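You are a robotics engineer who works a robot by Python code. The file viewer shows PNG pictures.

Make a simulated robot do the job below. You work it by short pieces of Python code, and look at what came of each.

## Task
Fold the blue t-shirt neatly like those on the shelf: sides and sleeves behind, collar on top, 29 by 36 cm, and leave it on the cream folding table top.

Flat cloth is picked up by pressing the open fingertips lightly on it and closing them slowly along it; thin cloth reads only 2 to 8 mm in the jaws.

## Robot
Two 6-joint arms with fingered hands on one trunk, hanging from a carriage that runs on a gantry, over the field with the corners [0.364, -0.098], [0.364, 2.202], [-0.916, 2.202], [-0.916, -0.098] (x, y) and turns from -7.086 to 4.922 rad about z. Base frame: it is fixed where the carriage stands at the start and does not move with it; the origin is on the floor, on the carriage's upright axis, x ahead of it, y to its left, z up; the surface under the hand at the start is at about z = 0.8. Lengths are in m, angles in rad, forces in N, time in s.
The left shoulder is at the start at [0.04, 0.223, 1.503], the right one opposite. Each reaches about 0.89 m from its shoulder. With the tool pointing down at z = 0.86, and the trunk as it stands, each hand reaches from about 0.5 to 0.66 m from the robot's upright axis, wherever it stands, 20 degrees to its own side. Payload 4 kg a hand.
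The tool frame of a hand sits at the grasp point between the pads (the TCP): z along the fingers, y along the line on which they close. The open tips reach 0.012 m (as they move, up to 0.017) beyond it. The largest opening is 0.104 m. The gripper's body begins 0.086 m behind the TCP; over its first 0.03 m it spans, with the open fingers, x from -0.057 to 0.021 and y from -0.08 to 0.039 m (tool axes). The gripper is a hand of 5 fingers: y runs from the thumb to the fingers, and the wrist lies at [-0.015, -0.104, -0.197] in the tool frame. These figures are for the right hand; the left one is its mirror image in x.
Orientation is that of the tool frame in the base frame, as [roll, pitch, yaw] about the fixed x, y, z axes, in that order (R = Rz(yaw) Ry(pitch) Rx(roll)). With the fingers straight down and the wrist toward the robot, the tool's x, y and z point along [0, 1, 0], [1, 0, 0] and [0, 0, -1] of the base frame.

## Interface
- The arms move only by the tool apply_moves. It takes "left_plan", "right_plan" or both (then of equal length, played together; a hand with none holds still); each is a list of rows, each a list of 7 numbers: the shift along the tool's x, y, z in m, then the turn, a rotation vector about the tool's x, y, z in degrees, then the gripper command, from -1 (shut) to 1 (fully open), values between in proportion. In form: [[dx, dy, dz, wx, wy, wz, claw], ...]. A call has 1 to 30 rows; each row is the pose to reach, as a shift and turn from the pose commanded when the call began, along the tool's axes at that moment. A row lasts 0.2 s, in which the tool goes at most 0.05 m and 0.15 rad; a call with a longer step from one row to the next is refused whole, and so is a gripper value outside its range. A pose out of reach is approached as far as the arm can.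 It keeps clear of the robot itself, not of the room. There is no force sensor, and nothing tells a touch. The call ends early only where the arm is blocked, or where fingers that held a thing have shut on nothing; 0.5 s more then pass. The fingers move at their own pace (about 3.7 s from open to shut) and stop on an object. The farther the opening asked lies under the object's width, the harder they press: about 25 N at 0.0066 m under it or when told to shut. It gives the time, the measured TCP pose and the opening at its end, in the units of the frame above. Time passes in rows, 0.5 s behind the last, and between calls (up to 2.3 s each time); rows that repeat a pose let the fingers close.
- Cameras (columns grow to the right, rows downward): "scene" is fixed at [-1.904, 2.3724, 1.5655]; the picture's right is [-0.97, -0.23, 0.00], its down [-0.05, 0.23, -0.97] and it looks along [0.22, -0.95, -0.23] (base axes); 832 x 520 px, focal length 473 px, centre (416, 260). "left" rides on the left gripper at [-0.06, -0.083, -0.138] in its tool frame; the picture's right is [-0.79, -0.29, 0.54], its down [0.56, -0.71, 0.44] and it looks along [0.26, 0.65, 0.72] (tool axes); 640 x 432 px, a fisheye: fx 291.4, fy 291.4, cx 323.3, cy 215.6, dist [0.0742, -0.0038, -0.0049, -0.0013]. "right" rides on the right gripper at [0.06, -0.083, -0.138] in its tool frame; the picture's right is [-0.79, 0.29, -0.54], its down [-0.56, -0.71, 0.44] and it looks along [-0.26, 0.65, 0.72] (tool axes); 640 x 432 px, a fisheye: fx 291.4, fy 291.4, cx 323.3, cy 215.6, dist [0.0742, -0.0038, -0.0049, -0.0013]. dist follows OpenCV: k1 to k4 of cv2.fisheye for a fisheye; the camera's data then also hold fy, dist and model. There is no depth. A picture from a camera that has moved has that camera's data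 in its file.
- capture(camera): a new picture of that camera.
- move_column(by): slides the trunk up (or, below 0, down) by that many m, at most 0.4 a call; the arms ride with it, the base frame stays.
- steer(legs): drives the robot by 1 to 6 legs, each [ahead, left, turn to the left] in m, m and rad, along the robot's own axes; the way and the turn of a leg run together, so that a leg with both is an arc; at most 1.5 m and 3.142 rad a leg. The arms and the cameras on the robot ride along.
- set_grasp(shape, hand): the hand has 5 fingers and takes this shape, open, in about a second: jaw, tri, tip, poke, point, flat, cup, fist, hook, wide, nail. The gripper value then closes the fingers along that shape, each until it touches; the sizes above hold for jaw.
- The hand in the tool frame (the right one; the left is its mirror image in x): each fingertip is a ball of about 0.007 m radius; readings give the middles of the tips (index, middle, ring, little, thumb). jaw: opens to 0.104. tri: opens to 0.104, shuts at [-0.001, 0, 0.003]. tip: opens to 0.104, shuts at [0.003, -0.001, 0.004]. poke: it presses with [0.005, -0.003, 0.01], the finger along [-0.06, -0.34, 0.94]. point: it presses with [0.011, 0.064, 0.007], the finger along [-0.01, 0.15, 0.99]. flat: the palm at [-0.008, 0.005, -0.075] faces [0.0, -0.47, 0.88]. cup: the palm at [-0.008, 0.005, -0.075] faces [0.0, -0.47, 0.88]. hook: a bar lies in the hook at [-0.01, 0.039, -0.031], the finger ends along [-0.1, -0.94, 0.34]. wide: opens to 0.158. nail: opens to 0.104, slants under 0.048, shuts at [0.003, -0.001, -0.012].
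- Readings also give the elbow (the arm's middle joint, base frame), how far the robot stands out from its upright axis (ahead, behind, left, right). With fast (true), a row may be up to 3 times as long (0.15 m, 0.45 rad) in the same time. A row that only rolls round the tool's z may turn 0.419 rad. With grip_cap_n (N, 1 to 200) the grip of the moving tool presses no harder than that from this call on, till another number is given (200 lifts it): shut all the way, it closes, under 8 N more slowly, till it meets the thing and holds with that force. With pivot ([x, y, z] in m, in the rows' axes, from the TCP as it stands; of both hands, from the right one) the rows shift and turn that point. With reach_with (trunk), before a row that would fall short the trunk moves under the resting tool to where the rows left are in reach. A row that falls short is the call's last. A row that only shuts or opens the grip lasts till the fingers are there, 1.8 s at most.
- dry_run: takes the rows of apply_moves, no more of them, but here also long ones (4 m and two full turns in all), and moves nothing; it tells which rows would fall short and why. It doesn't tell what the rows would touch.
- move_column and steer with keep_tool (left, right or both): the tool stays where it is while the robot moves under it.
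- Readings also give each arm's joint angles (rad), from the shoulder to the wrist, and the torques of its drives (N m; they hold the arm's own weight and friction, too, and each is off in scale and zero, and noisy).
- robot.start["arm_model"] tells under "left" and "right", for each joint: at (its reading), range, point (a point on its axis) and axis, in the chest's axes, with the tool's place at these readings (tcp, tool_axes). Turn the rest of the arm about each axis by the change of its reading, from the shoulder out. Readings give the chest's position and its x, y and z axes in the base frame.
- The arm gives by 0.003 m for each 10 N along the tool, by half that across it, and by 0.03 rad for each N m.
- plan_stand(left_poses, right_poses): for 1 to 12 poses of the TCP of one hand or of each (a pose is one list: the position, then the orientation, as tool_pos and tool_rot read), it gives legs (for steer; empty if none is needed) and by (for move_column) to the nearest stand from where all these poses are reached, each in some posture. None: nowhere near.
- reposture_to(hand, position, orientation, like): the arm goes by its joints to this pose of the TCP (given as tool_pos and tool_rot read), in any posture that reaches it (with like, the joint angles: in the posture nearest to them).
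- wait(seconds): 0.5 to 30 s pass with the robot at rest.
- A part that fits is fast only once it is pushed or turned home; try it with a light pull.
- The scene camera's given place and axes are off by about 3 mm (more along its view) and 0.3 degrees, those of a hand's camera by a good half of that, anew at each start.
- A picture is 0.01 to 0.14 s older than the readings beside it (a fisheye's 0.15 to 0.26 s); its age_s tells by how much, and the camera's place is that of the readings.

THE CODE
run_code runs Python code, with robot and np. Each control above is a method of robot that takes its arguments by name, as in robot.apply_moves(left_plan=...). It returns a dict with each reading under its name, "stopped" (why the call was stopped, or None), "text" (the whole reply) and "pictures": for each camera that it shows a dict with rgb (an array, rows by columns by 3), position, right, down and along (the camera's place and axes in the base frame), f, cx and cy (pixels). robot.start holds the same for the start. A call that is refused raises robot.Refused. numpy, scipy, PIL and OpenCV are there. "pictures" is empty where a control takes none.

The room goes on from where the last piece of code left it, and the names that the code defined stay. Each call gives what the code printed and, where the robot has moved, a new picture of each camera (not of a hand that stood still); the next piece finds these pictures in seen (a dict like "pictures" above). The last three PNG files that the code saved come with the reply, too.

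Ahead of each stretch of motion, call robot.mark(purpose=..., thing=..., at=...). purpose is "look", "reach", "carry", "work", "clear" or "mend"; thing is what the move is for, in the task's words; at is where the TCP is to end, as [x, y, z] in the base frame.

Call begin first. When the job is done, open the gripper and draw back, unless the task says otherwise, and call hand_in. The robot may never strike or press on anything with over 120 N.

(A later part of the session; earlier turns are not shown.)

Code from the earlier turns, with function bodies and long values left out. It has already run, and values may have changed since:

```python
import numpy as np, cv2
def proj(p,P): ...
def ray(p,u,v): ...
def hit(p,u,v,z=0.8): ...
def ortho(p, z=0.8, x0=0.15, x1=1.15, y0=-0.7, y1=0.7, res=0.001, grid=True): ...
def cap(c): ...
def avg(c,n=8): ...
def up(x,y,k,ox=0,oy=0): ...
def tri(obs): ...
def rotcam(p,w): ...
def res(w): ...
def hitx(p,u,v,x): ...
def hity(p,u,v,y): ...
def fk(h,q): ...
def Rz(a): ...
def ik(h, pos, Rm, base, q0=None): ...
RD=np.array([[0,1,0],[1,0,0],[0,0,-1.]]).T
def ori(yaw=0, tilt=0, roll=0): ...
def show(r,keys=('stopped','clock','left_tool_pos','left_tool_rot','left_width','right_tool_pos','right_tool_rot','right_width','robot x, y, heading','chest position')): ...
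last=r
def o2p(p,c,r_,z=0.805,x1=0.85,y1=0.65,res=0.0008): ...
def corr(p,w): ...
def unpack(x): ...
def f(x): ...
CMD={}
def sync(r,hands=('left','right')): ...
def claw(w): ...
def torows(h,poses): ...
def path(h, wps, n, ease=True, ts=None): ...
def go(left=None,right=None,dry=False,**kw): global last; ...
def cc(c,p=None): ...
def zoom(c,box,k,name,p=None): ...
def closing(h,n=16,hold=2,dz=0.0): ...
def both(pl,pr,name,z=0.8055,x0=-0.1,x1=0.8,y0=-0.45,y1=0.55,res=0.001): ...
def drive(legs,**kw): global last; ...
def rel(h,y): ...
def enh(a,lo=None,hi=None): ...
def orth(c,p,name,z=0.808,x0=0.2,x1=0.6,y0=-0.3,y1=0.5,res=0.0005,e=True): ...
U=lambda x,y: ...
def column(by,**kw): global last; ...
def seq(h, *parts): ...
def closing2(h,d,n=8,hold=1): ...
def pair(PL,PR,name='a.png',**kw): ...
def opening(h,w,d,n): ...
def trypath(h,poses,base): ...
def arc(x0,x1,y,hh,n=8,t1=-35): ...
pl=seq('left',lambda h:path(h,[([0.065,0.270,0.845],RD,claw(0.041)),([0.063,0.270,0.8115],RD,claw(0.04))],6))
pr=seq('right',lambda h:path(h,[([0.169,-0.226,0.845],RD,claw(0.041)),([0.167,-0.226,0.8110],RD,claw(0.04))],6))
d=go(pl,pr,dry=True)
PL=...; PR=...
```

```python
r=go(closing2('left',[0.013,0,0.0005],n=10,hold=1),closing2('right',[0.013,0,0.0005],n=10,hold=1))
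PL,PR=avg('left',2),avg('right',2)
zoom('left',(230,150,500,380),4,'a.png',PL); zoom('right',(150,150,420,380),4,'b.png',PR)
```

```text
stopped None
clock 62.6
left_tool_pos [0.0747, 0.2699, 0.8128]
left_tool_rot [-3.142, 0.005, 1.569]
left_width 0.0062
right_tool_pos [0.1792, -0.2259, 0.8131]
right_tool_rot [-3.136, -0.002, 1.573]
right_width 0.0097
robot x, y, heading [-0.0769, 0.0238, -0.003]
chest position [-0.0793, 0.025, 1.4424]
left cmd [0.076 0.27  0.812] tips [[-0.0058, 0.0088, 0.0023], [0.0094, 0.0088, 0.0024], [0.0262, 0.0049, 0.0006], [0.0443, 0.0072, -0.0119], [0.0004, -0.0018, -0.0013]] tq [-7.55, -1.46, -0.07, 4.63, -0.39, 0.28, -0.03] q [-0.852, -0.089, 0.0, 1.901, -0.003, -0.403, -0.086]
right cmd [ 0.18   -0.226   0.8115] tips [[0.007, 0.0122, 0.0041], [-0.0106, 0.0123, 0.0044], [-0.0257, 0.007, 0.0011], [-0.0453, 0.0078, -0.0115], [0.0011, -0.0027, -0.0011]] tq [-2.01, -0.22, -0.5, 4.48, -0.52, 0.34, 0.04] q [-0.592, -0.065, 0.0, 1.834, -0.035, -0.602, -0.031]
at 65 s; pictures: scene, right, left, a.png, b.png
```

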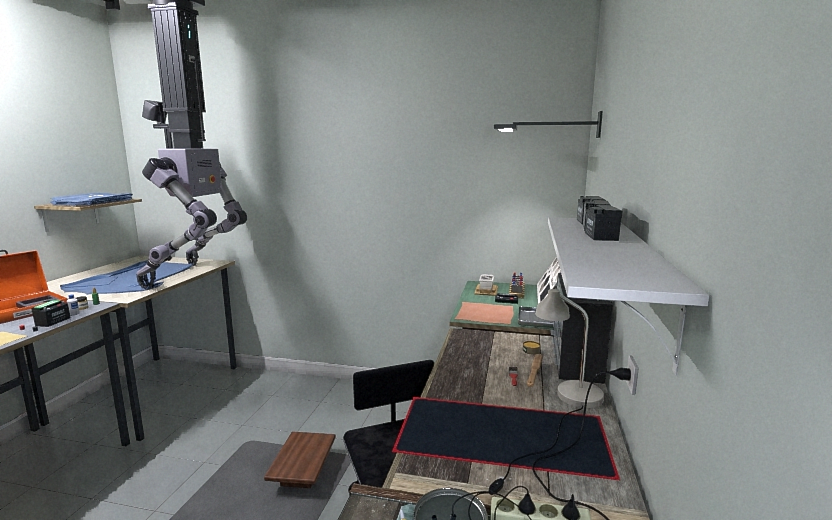

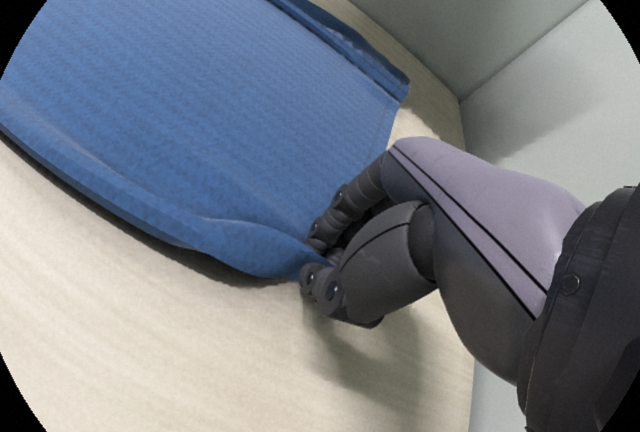

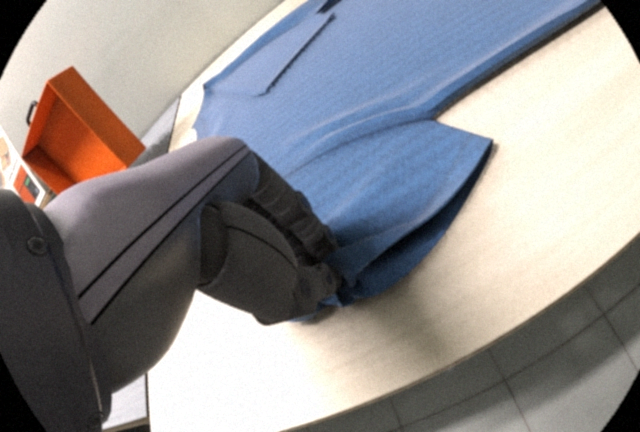

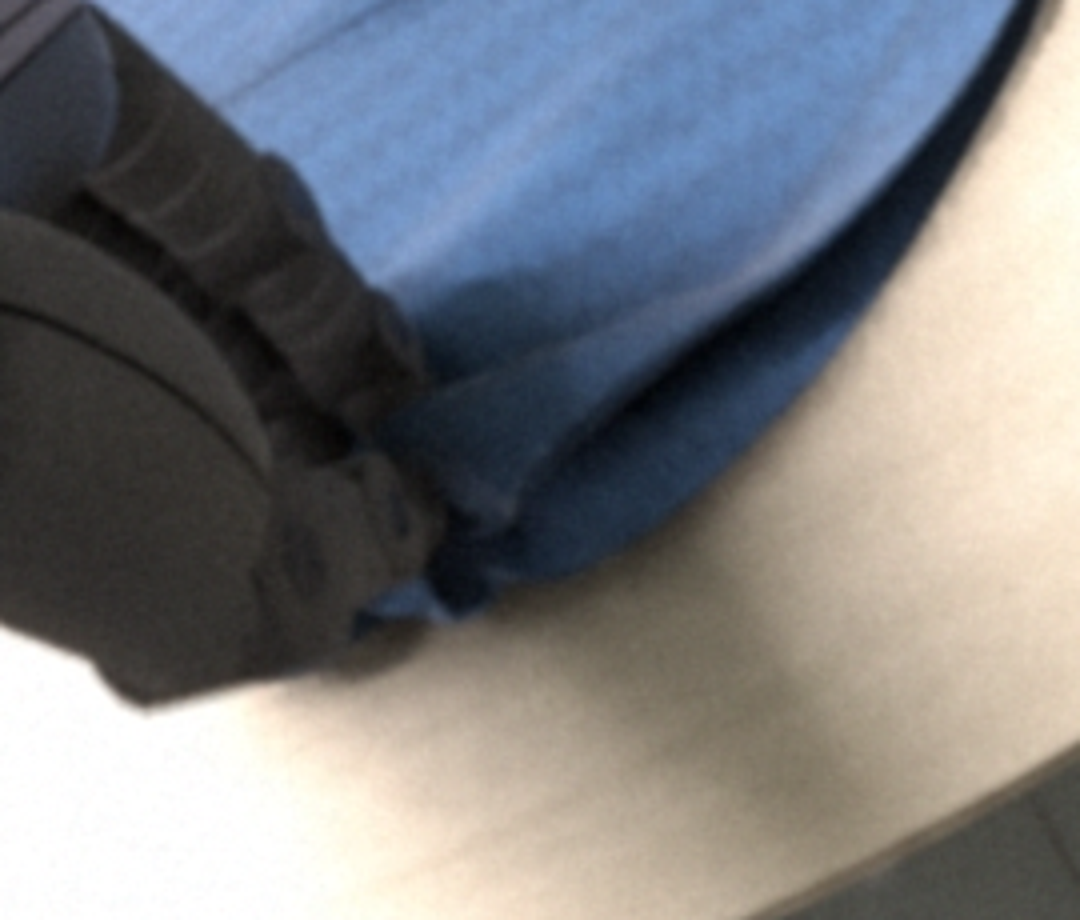

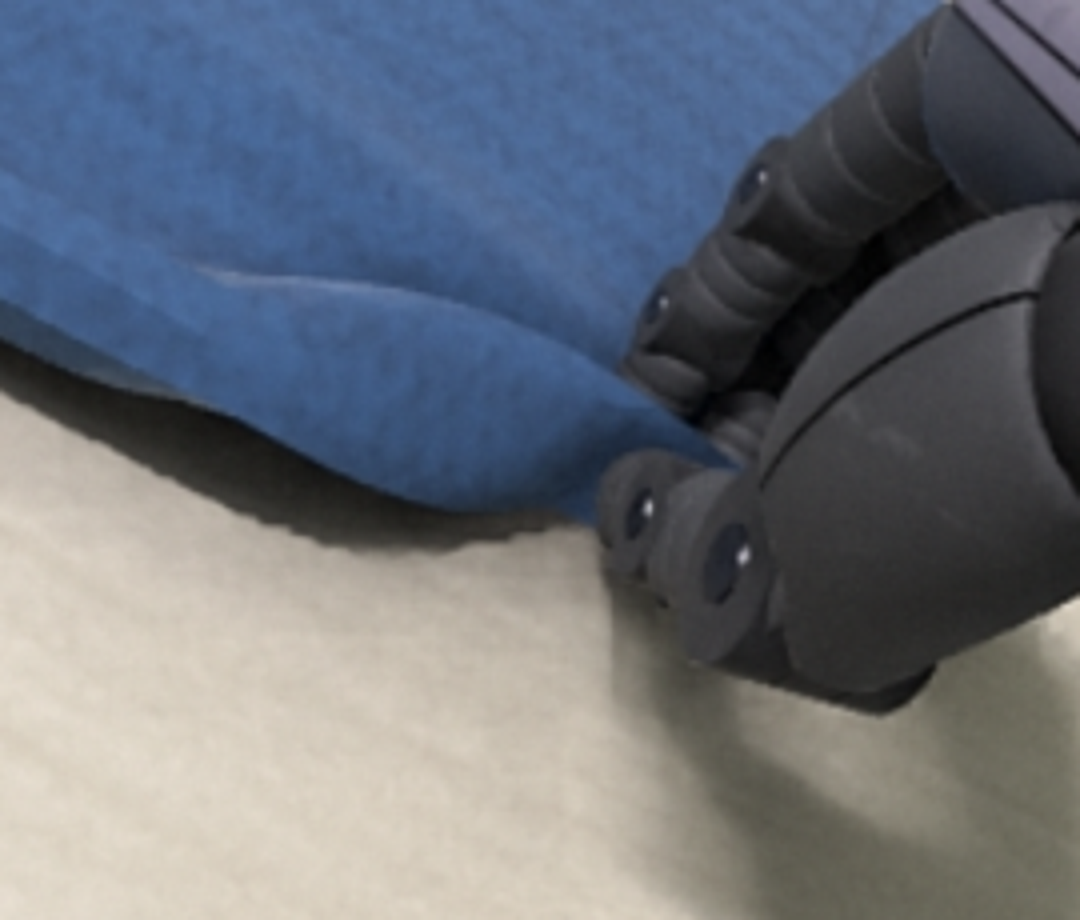

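```python
def arcp(h,end,hh,t1,n,yaw1=0):
    p0=CMD[h][0]; end=np.array(end,float); out=[]
    for i in range(1,n+1):
        u=i/n; u=0.55*u+0.45*(3*u**2-2*u**3); a=np.pi*u; s=(1-np.cos(a))/2
        p=p0+(end-p0)*s; p[2]=p0[2]+(end[2]-p0[2])*u+hh*np.sin(a)
        out.append((p,ori(yaw1*u,t1*np.clip((u-0.15)/0.85,0,1)),-1))
    return out
pl=arcp('left',[0.428,0.256,0.845],0.148,-30,16)
pr=arcp('right',[0.290,-0.231,0.832],0.040,-35,16)
d=go(pl,pr,dry=True)
if 'every row is in reach' in d['text']:
    robot.mark(purpose="work",thing="blue t-shirt",at=[0.432,0.256,0.83])
    r=go(pl,pr)
    PL,PR=avg('left',3),avg('right',3)
    pair(PL,PR,x0=0.15,x1=0.62,res=0.0006,z=0.812)
    zoom('scene',(45,245,205,305),10,'c.png',avg('scene',5))
```

```text
left hand would fall short: row 5, 6, 7, 8, 9, 10, 11, 12, 13, 14, 15, 16 (row 5: the arm would meet the robot's body; short by 0.023 m and 0.035 rad; another posture of the arm reaches the last pose; with reach_with the robot looks for a place from which the rows are in reach)
left fingertips at the last pose, as now bent (base frame): [[0.432, 0.249, 0.836], [0.432, 0.265, 0.836], [0.428, 0.281, 0.841], [0.436, 0.299, 0.852], [0.425, 0.256, 0.844]]
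right fingertips at the last pose, as now bent (base frame): [[0.297, -0.224, 0.821], [0.297, -0.241, 0.821], [0.295, -0.257, 0.826], [0.302, -0.276, 0.837], [0.288, -0.23, 0.834]]
at 65 s; pictures: scene
```

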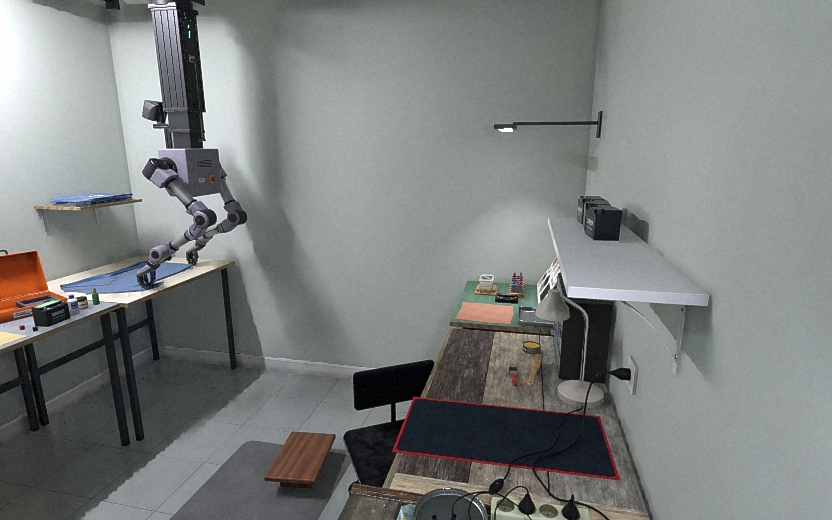

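```python
def arcp(h,end,hh,tl,n,skew=1.0,roll=None):
    p0=CMD[h][0]; end=np.array(end,float); out=[]
    for i in range(1,n+1):
        u=i/n; u=0.55*u+0.45*(3*u**2-2*u**3); a=np.pi*u; s=(1-np.cos(a))/2
        p=p0+(end-p0)*s; p[2]=p0[2]+(end[2]-p0[2])*u+hh*np.sin(a)**skew
        out.append((p,ori(0,float(np.interp(u,*tl)),0 if roll is None else float(np.interp(u,*roll))),-1))
    return out
pr=arcp('right',[0.290,-0.231,0.832],0.040,([0,0.15,1],[0,0,-35]),16)
for tl,sk,ro in ((([0,0.05,0.3,1],[0,0,-22,-30]),1.0,None),(([0,0.05,0.3,1],[0,0,-22,-30]),1.3,None),(([0,0.05,0.3,1],[0,0,-15,-30]),1.1,([0,0.05,0.3,0.8,1],[0,0,-15,0,0]))):
    pl=arcp('left',[0.428,0.256,0.845],0.146,tl,16,sk,ro)
    print(robot.dry_run(left_plan=torows('left',pl),right_plan=torows('right',pr))['text'].split('\n')[0])
    o=trypath('left',[(p,R) for p,R,c in pl],[-0.079,0.025,0,1.4424]); print([ (round(float(x[1][1]),2),round(float(x[1][3]),2),round(float(x[1][5]),2)) for x in o[:10]])
```

```text
every row is in reach
[(-0.1, 1.97, -0.45), (-0.12, 2.08, -0.62), (-0.14, 2.19, -0.86), (-0.16, 2.27, -1.13), (-0.17, 2.29, -1.42), (-0.17, 2.27, -1.6), (-0.17, 2.22, -1.71), (-0.16, 2.12, -1.76), (-0.14, 1.98, -1.77), (-0.12, 1.83, -1.74)]
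every row is in reach
[(-0.1, 1.94, -0.43), (-0.11, 2.03, -0.59), (-0.13, 2.14, -0.82), (-0.15, 2.22, -1.1), (-0.16, 2.26, -1.39), (-0.17, 2.26, -1.59), (-0.17, 2.21, -1.7), (-0.16, 2.12, -1.76), (-0.14, 1.98, -1.77), (-0.12, 1.82, -1.73)]
every row is in reach
[(-0.1, 1.96, -0.44), (-0.08, 2.07, -0.58), (-0.03, 2.17, -0.77), (0.03, 2.27, -0.98), (0.12, 2.32, -1.19), (0.12, 2.34, -1.39), (0.05, 2.3, -1.57), (-0.01, 2.2, -1.68), (-0.05, 2.06, -1.71), (-0.07, 1.88, -1.69)]
at 65 s; pictures: scene
```

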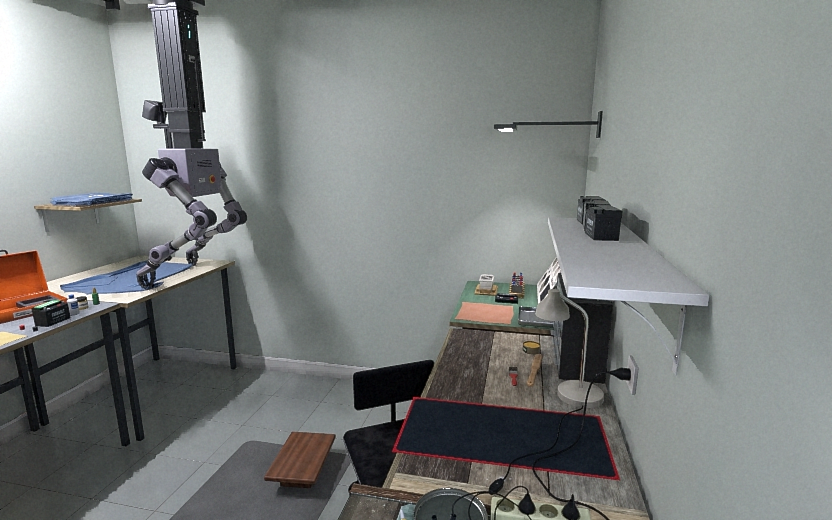

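```python
pl=arcp('left',[0.428,0.256,0.845],0.146,([0,0.05,0.3,1],[0,0,-22,-30]),16,1.05)
robot.mark(purpose="work",thing="blue t-shirt",at=[0.432,0.256,0.83])
r=go(pl,pr)
PL,PR=avg('left',3),avg('right',3)
pair(PL,PR,x0=0.15,x1=0.62,res=0.0006,z=0.812)
zoom('scene',(45,245,205,305),10,'c.png',avg('scene',5))
```

```text
stopped None
clock 69.1
left_tool_pos [0.4274, 0.2543, 0.8439]
left_tool_rot [-2.616, 0.002, 1.566]
left_width 0.0001
right_tool_pos [0.2893, -0.2309, 0.8311]
right_tool_rot [-2.526, -0.001, 1.568]
right_width 0.0083
robot x, y, heading [-0.077, 0.0238, -0.003]
chest position [-0.0793, 0.025, 1.4424]
left cmd [0.428 0.256 0.845] tips [[-0.0064, 0.0092, 0.0049], [0.0098, 0.0093, 0.0037], [0.0258, 0.0012, 0.0007], [0.0441, 0.0023, -0.0119], [0.0015, -0.0001, -0.0003]] tq [22.09, -1.66, -0.1, 7.47, -0.79, 0.16, 0.1] q [0.438, -0.077, 0.0, 0.974, -0.075, -1.295, 0.038]
right cmd [ 0.29  -0.231  0.832] tips [[0.007, 0.0122, 0.0041], [-0.0106, 0.0123, 0.0044], [-0.026, 0.0064, 0.001], [-0.0449, 0.0071, -0.0121], [0.0011, -0.0027, -0.0011]] tq [10.19, -0.14, -0.35, 6.21, -0.91, 0.0, 0.09] q [0.058, -0.033, 0.0, 1.454, -0.033, -1.484, 0.007]
at 69 s; pictures: scene, right, left, a.png, c.png
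```

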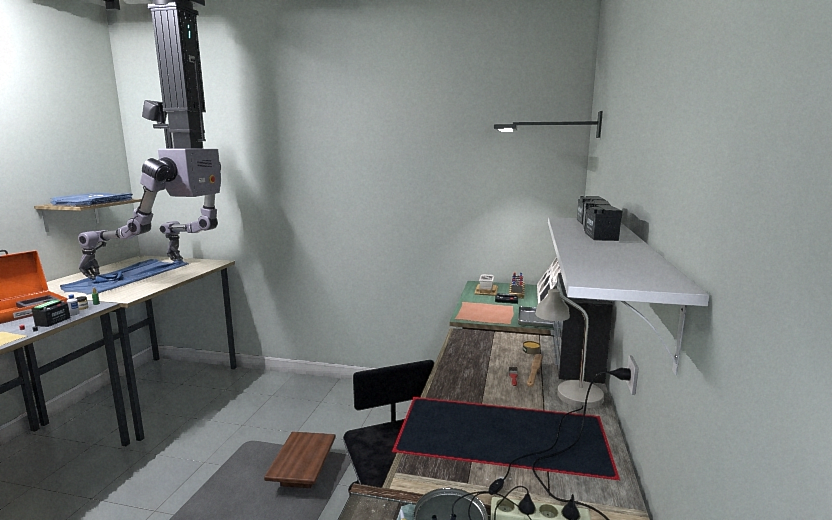

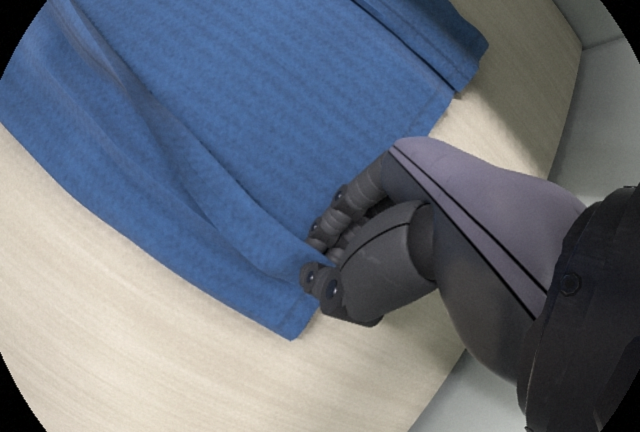

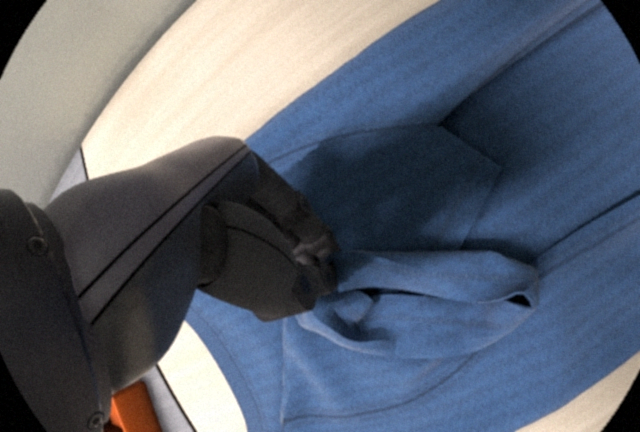

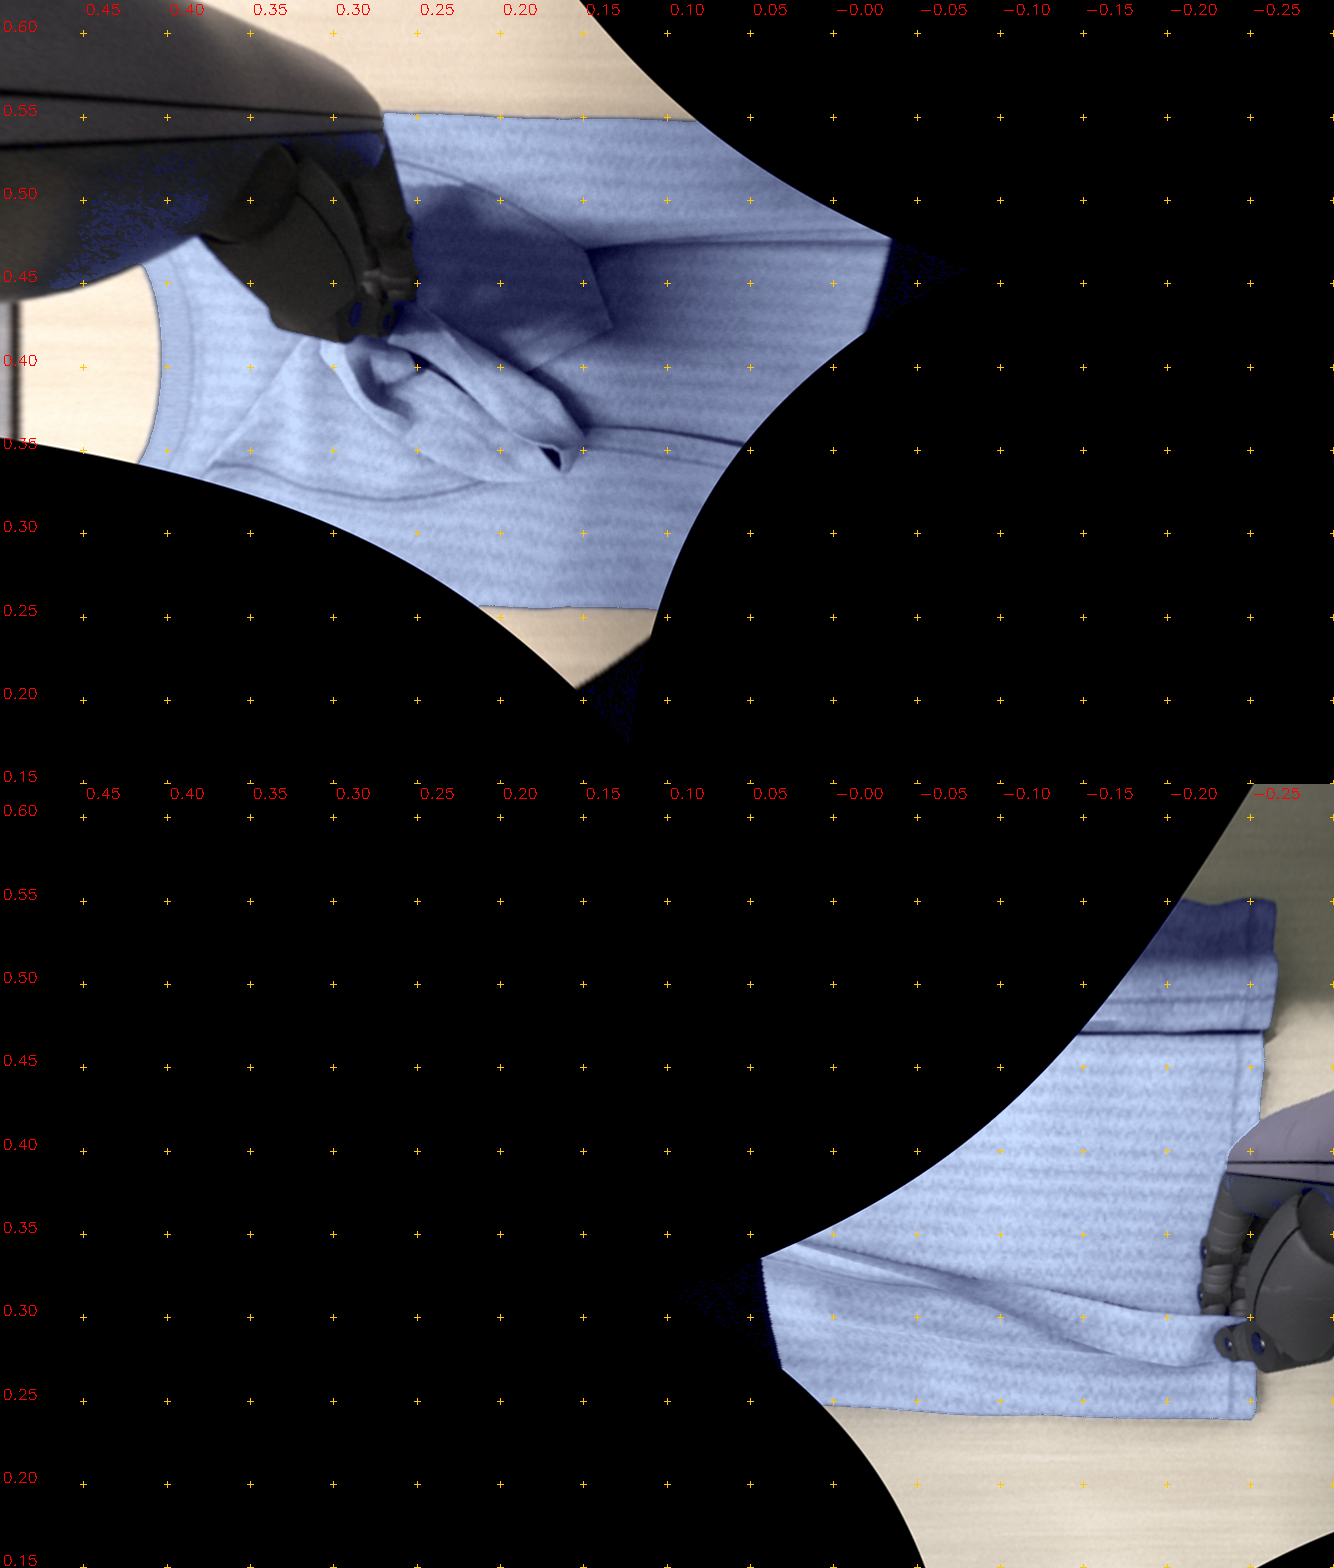

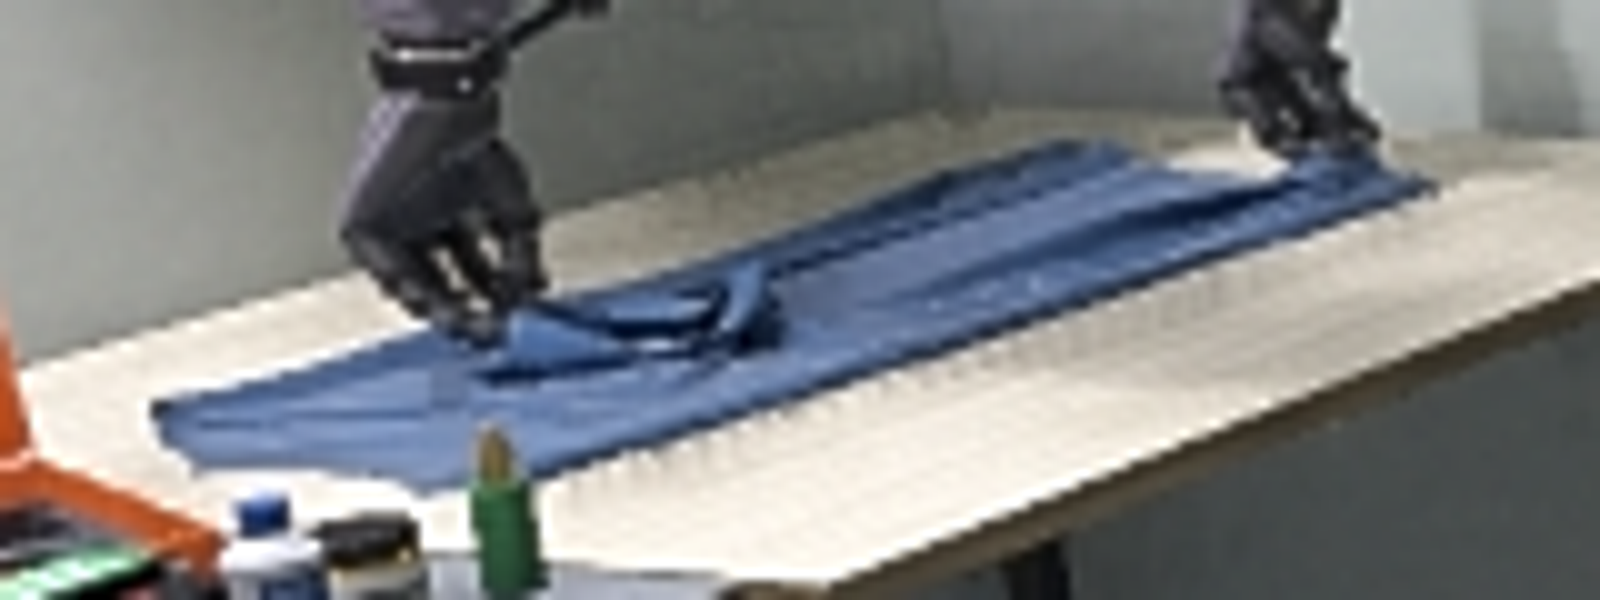

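```python
pl=seq('left',lambda h:path(h,[([0.436,0.255,0.832],ori(0,-30),-1)],3), lambda h:opening(h,0.036,[0.006,0,0.003],6),
       lambda h:path(h,[([0.455,0.255,0.832],ori(0,-8),claw(0.04)),([0.492,0.255,0.835],ori(0,5),claw(0.04)),([0.495,0.25,0.865],ori(0,3),claw(0.04)),([0.42,0.24,0.925],ori(0,-12),claw(0.04))],12,ts=[0.3,0.55,0.7,1]))
pr=seq('right',lambda h:path(h,[([0.295,-0.231,0.828],ori(0,-35),-1)],3), lambda h:opening(h,0.036,[0.006,0,0.004],6),
       lambda h:path(h,[([0.312,-0.231,0.828],ori(0,-10),claw(0.04)),([0.355,-0.231,0.828],ori(0,3),claw(0.04)),([0.365,-0.231,0.86],ori(0,3),claw(0.04)),([0.36,-0.22,0.925],ori(0,-12),claw(0.04))],12,ts=[0.3,0.55,0.7,1]))
d=go(pl,pr,dry=True)
if 'every row is in reach' in d['text']:
    robot.mark(purpose="clear",thing="blue t-shirt",at=[0.42,0.24,0.925])
    r=go(pl,pr)
    PL,PR=avg('left',3),avg('right',3)
    pair(PL,PR,x0=0.17,x1=0.62,res=0.0006,z=0.812)
    zoom('scene',(45,245,205,305),10,'c.png',avg('scene',5))
```

```text
every row is in reach
left fingertips at the last pose, as now bent (base frame): [[0.427, 0.233, 0.917], [0.427, 0.249, 0.918], [0.421, 0.265, 0.922], [0.425, 0.283, 0.934], [0.419, 0.24, 0.923]]
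right fingertips at the last pose, as now bent (base frame): [[0.371, -0.213, 0.918], [0.371, -0.23, 0.918], [0.366, -0.246, 0.922], [0.369, -0.265, 0.934], [0.357, -0.219, 0.926]]
stopped None
clock 74.8
left_tool_pos [0.4194, 0.2388, 0.9236]
left_tool_rot [-2.93, 0.002, 1.566]
left_width 0.0389
right_tool_pos [0.3603, -0.2199, 0.9235]
right_tool_rot [-2.927, -0.003, 1.572]
right_width 0.0377
robot x, y, heading [-0.0769, 0.0238, -0.003]
chest position [-0.0792, 0.025, 1.4424]
left cmd [0.42  0.24  0.925] tips [[-0.008, 0.0277, 0.0045], [0.0103, 0.0268, 0.0037], [0.0275, 0.0271, 0.001], [0.0486, 0.0281, -0.012], [0.0, -0.0275, 0.0025]] tq [17.91, -2.66, 0.0, 8.29, -0.64, 0.45, 0.04] q [0.175, -0.154, 0.0, 1.576, -0.15, -1.316, -0.007]
right cmd [ 0.36  -0.22   0.925] tips [[0.0084, 0.0267, 0.0039], [-0.0099, 0.0267, 0.0045], [-0.0278, 0.0275, -0.0001], [-0.0491, 0.0269, -0.0116], [-0.0002, -0.0276, 0.0029]] tq [9.9, -1.28, -0.26, 6.87, -0.81, 0.54, 0.06] q [0.005, -0.079, 0.0, 1.791, -0.07, -1.365, -0.016]
at 75 s; pictures: scene, right, left, a.png, c.png
```

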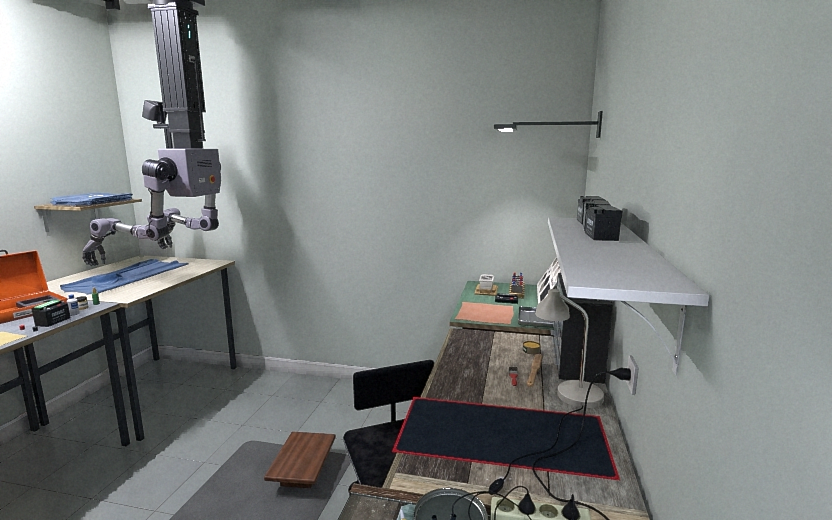

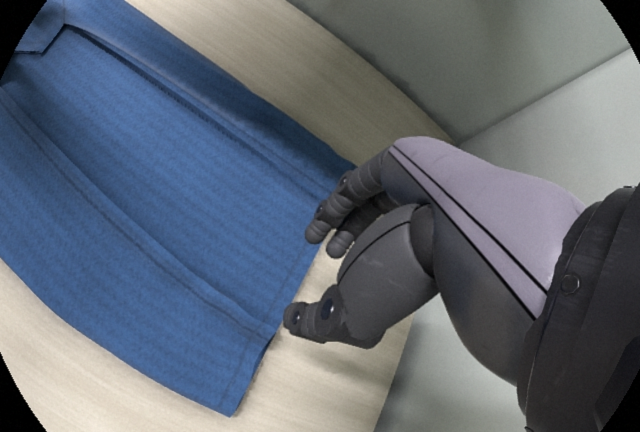

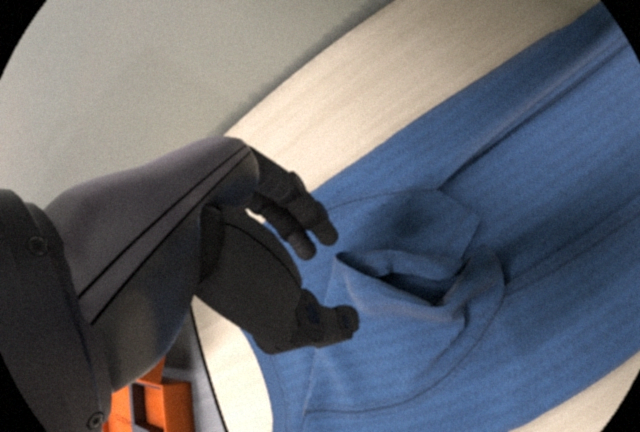

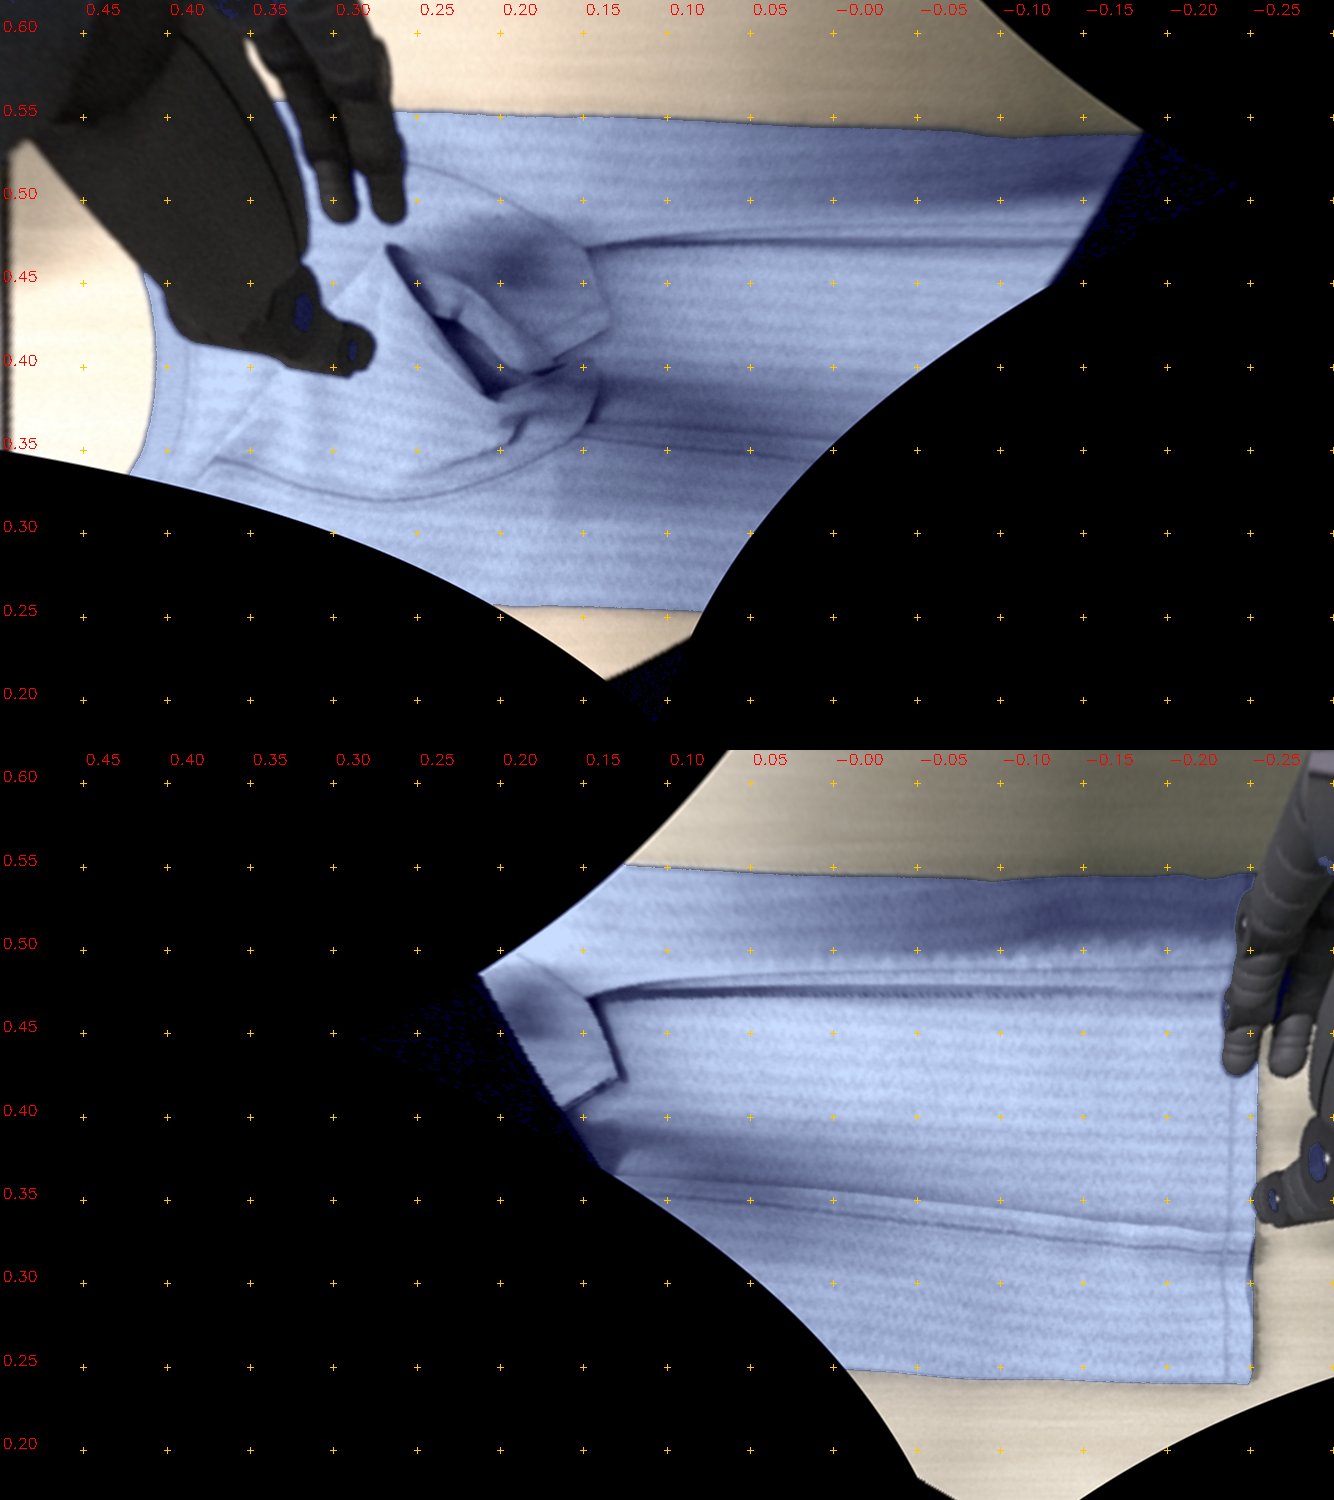

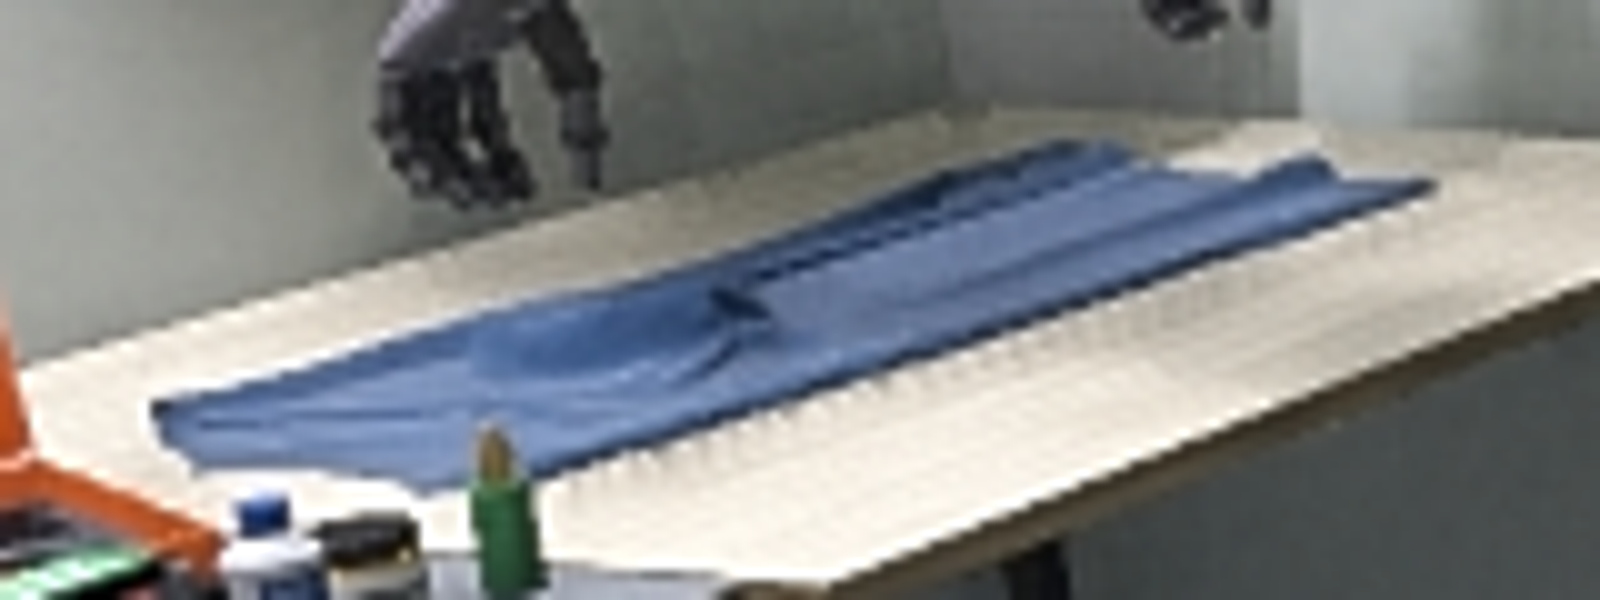

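```python
pl=path('left',[([0.335,0.232,0.885],ori(-8,-10),claw(0.03)),([0.312,0.228,0.842],ori(-15,-8),claw(0.03)),([0.345,0.212,0.832],ori(-15,-6),claw(0.03)),([0.465,0.172,0.831],ori(-15,-4),claw(0.03)),([0.475,0.172,0.862],ori(-15,-4),claw(0.03)),([0.41,0.22,0.925],ori(-10,-12),claw(0.03))],20)
d=go(pl,None,dry=True)
if 'every row is in reach' in d['text']:
    robot.mark(purpose="work",thing="sleeve of the blue t-shirt",at=[0.465,0.172,0.831])
    r=go(pl,None)
    PL=avg('left',3)
    orth('left',PL,'a.png',x0=0.17,x1=0.62,res=0.0006,z=0.812)
    zoom('scene',(45,245,205,305),10,'c.png',avg('scene',5))
```

```text
left hand would fall short: row 12, 13, 14, 15, 16, 17, 18, 19 (row 12: the arm would meet the robot's body; short by 0.029 m and 0.0 rad; another posture of the arm reaches the last pose; with reach_with the robot looks for a place from which the rows are in reach)
left fingertips at the last pose, as now bent (base frame): [[0.433, 0.206, 0.914], [0.436, 0.224, 0.914], [0.44, 0.242, 0.917], [0.447, 0.262, 0.929], [0.381, 0.224, 0.926]]
at 75 s; pictures: scene
```

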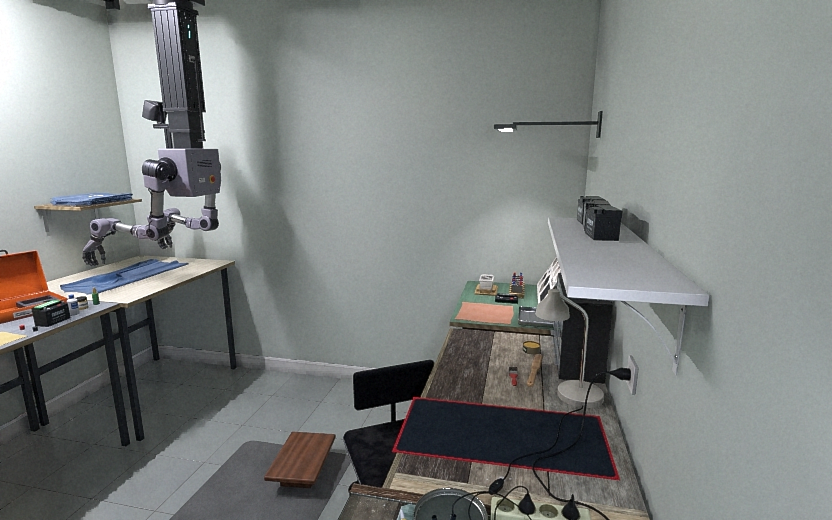

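```python
pl=path('left',[([0.340,0.245,0.885],ori(-20,-10),claw(0.03)),([0.315,0.243,0.842],ori(-32,-8),claw(0.03)),([0.345,0.226,0.832],ori(-34,-6),claw(0.03)),([0.455,0.172,0.831],ori(-36,-4,-6),claw(0.03)),([0.462,0.174,0.862],ori(-36,-4,-6),claw(0.03)),([0.41,0.235,0.925],ori(-30,-12),claw(0.03))],20)
d=go(pl,None,dry=True)
if 'every row is in reach' in d['text']:
    robot.mark(purpose="work",thing="sleeve of the blue t-shirt",at=[0.455,0.172,0.831])
    r=go(pl,None)
    PL=avg('left',3)
    orth('left',PL,'a.png',x0=0.17,x1=0.62,res=0.0006,z=0.812)
    zoom('scene',(45,245,205,305),10,'c.png',avg('scene',5))
```

```text
every row is in reach
left fingertips at the last pose, as now bent (base frame): [[0.427, 0.214, 0.914], [0.436, 0.23, 0.914], [0.446, 0.245, 0.917], [0.459, 0.261, 0.929], [0.385, 0.248, 0.926]]
stopped None
clock 79.2
left_tool_pos [0.4089, 0.234, 0.924]
left_tool_rot [-2.934, 0.002, 1.041]
left_width 0.0309
right_tool_pos [0.3604, -0.2198, 0.9236]
right_tool_rot [-2.927, -0.005, 1.571]
right_width 0.0377
robot x, y, heading [-0.0769, 0.0238, -0.003]
chest position [-0.0792, 0.0251, 1.4424]
left cmd [0.41  0.235 0.925] tips [[-0.0072, 0.0213, 0.0039], [0.0102, 0.0221, 0.0044], [0.0282, 0.0219, 0.0003], [0.0475, 0.0232, -0.012], [-0.0004, -0.0232, 0.003]] tq [17.67, -1.75, 0.06, 7.54, -0.23, 0.42, 0.06] q [0.185, -0.087, 0.0, 1.616, 0.134, -1.422, -0.525]
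right cmd [ 0.36  -0.22   0.925] tips [[0.0084, 0.0267, 0.0039], [-0.0099, 0.0267, 0.0045], [-0.0278, 0.0275, -0.0001], [-0.0491, 0.0269, -0.0116], [-0.0002, -0.0276, 0.0029]] tq [9.16, -1.23, -0.18, 6.79, -0.87, 0.58, 0.07] q [0.005, -0.079, 0.0, 1.791, -0.07, -1.365, -0.016]
at 79 s; pictures: scene, left, a.png, c.png
```

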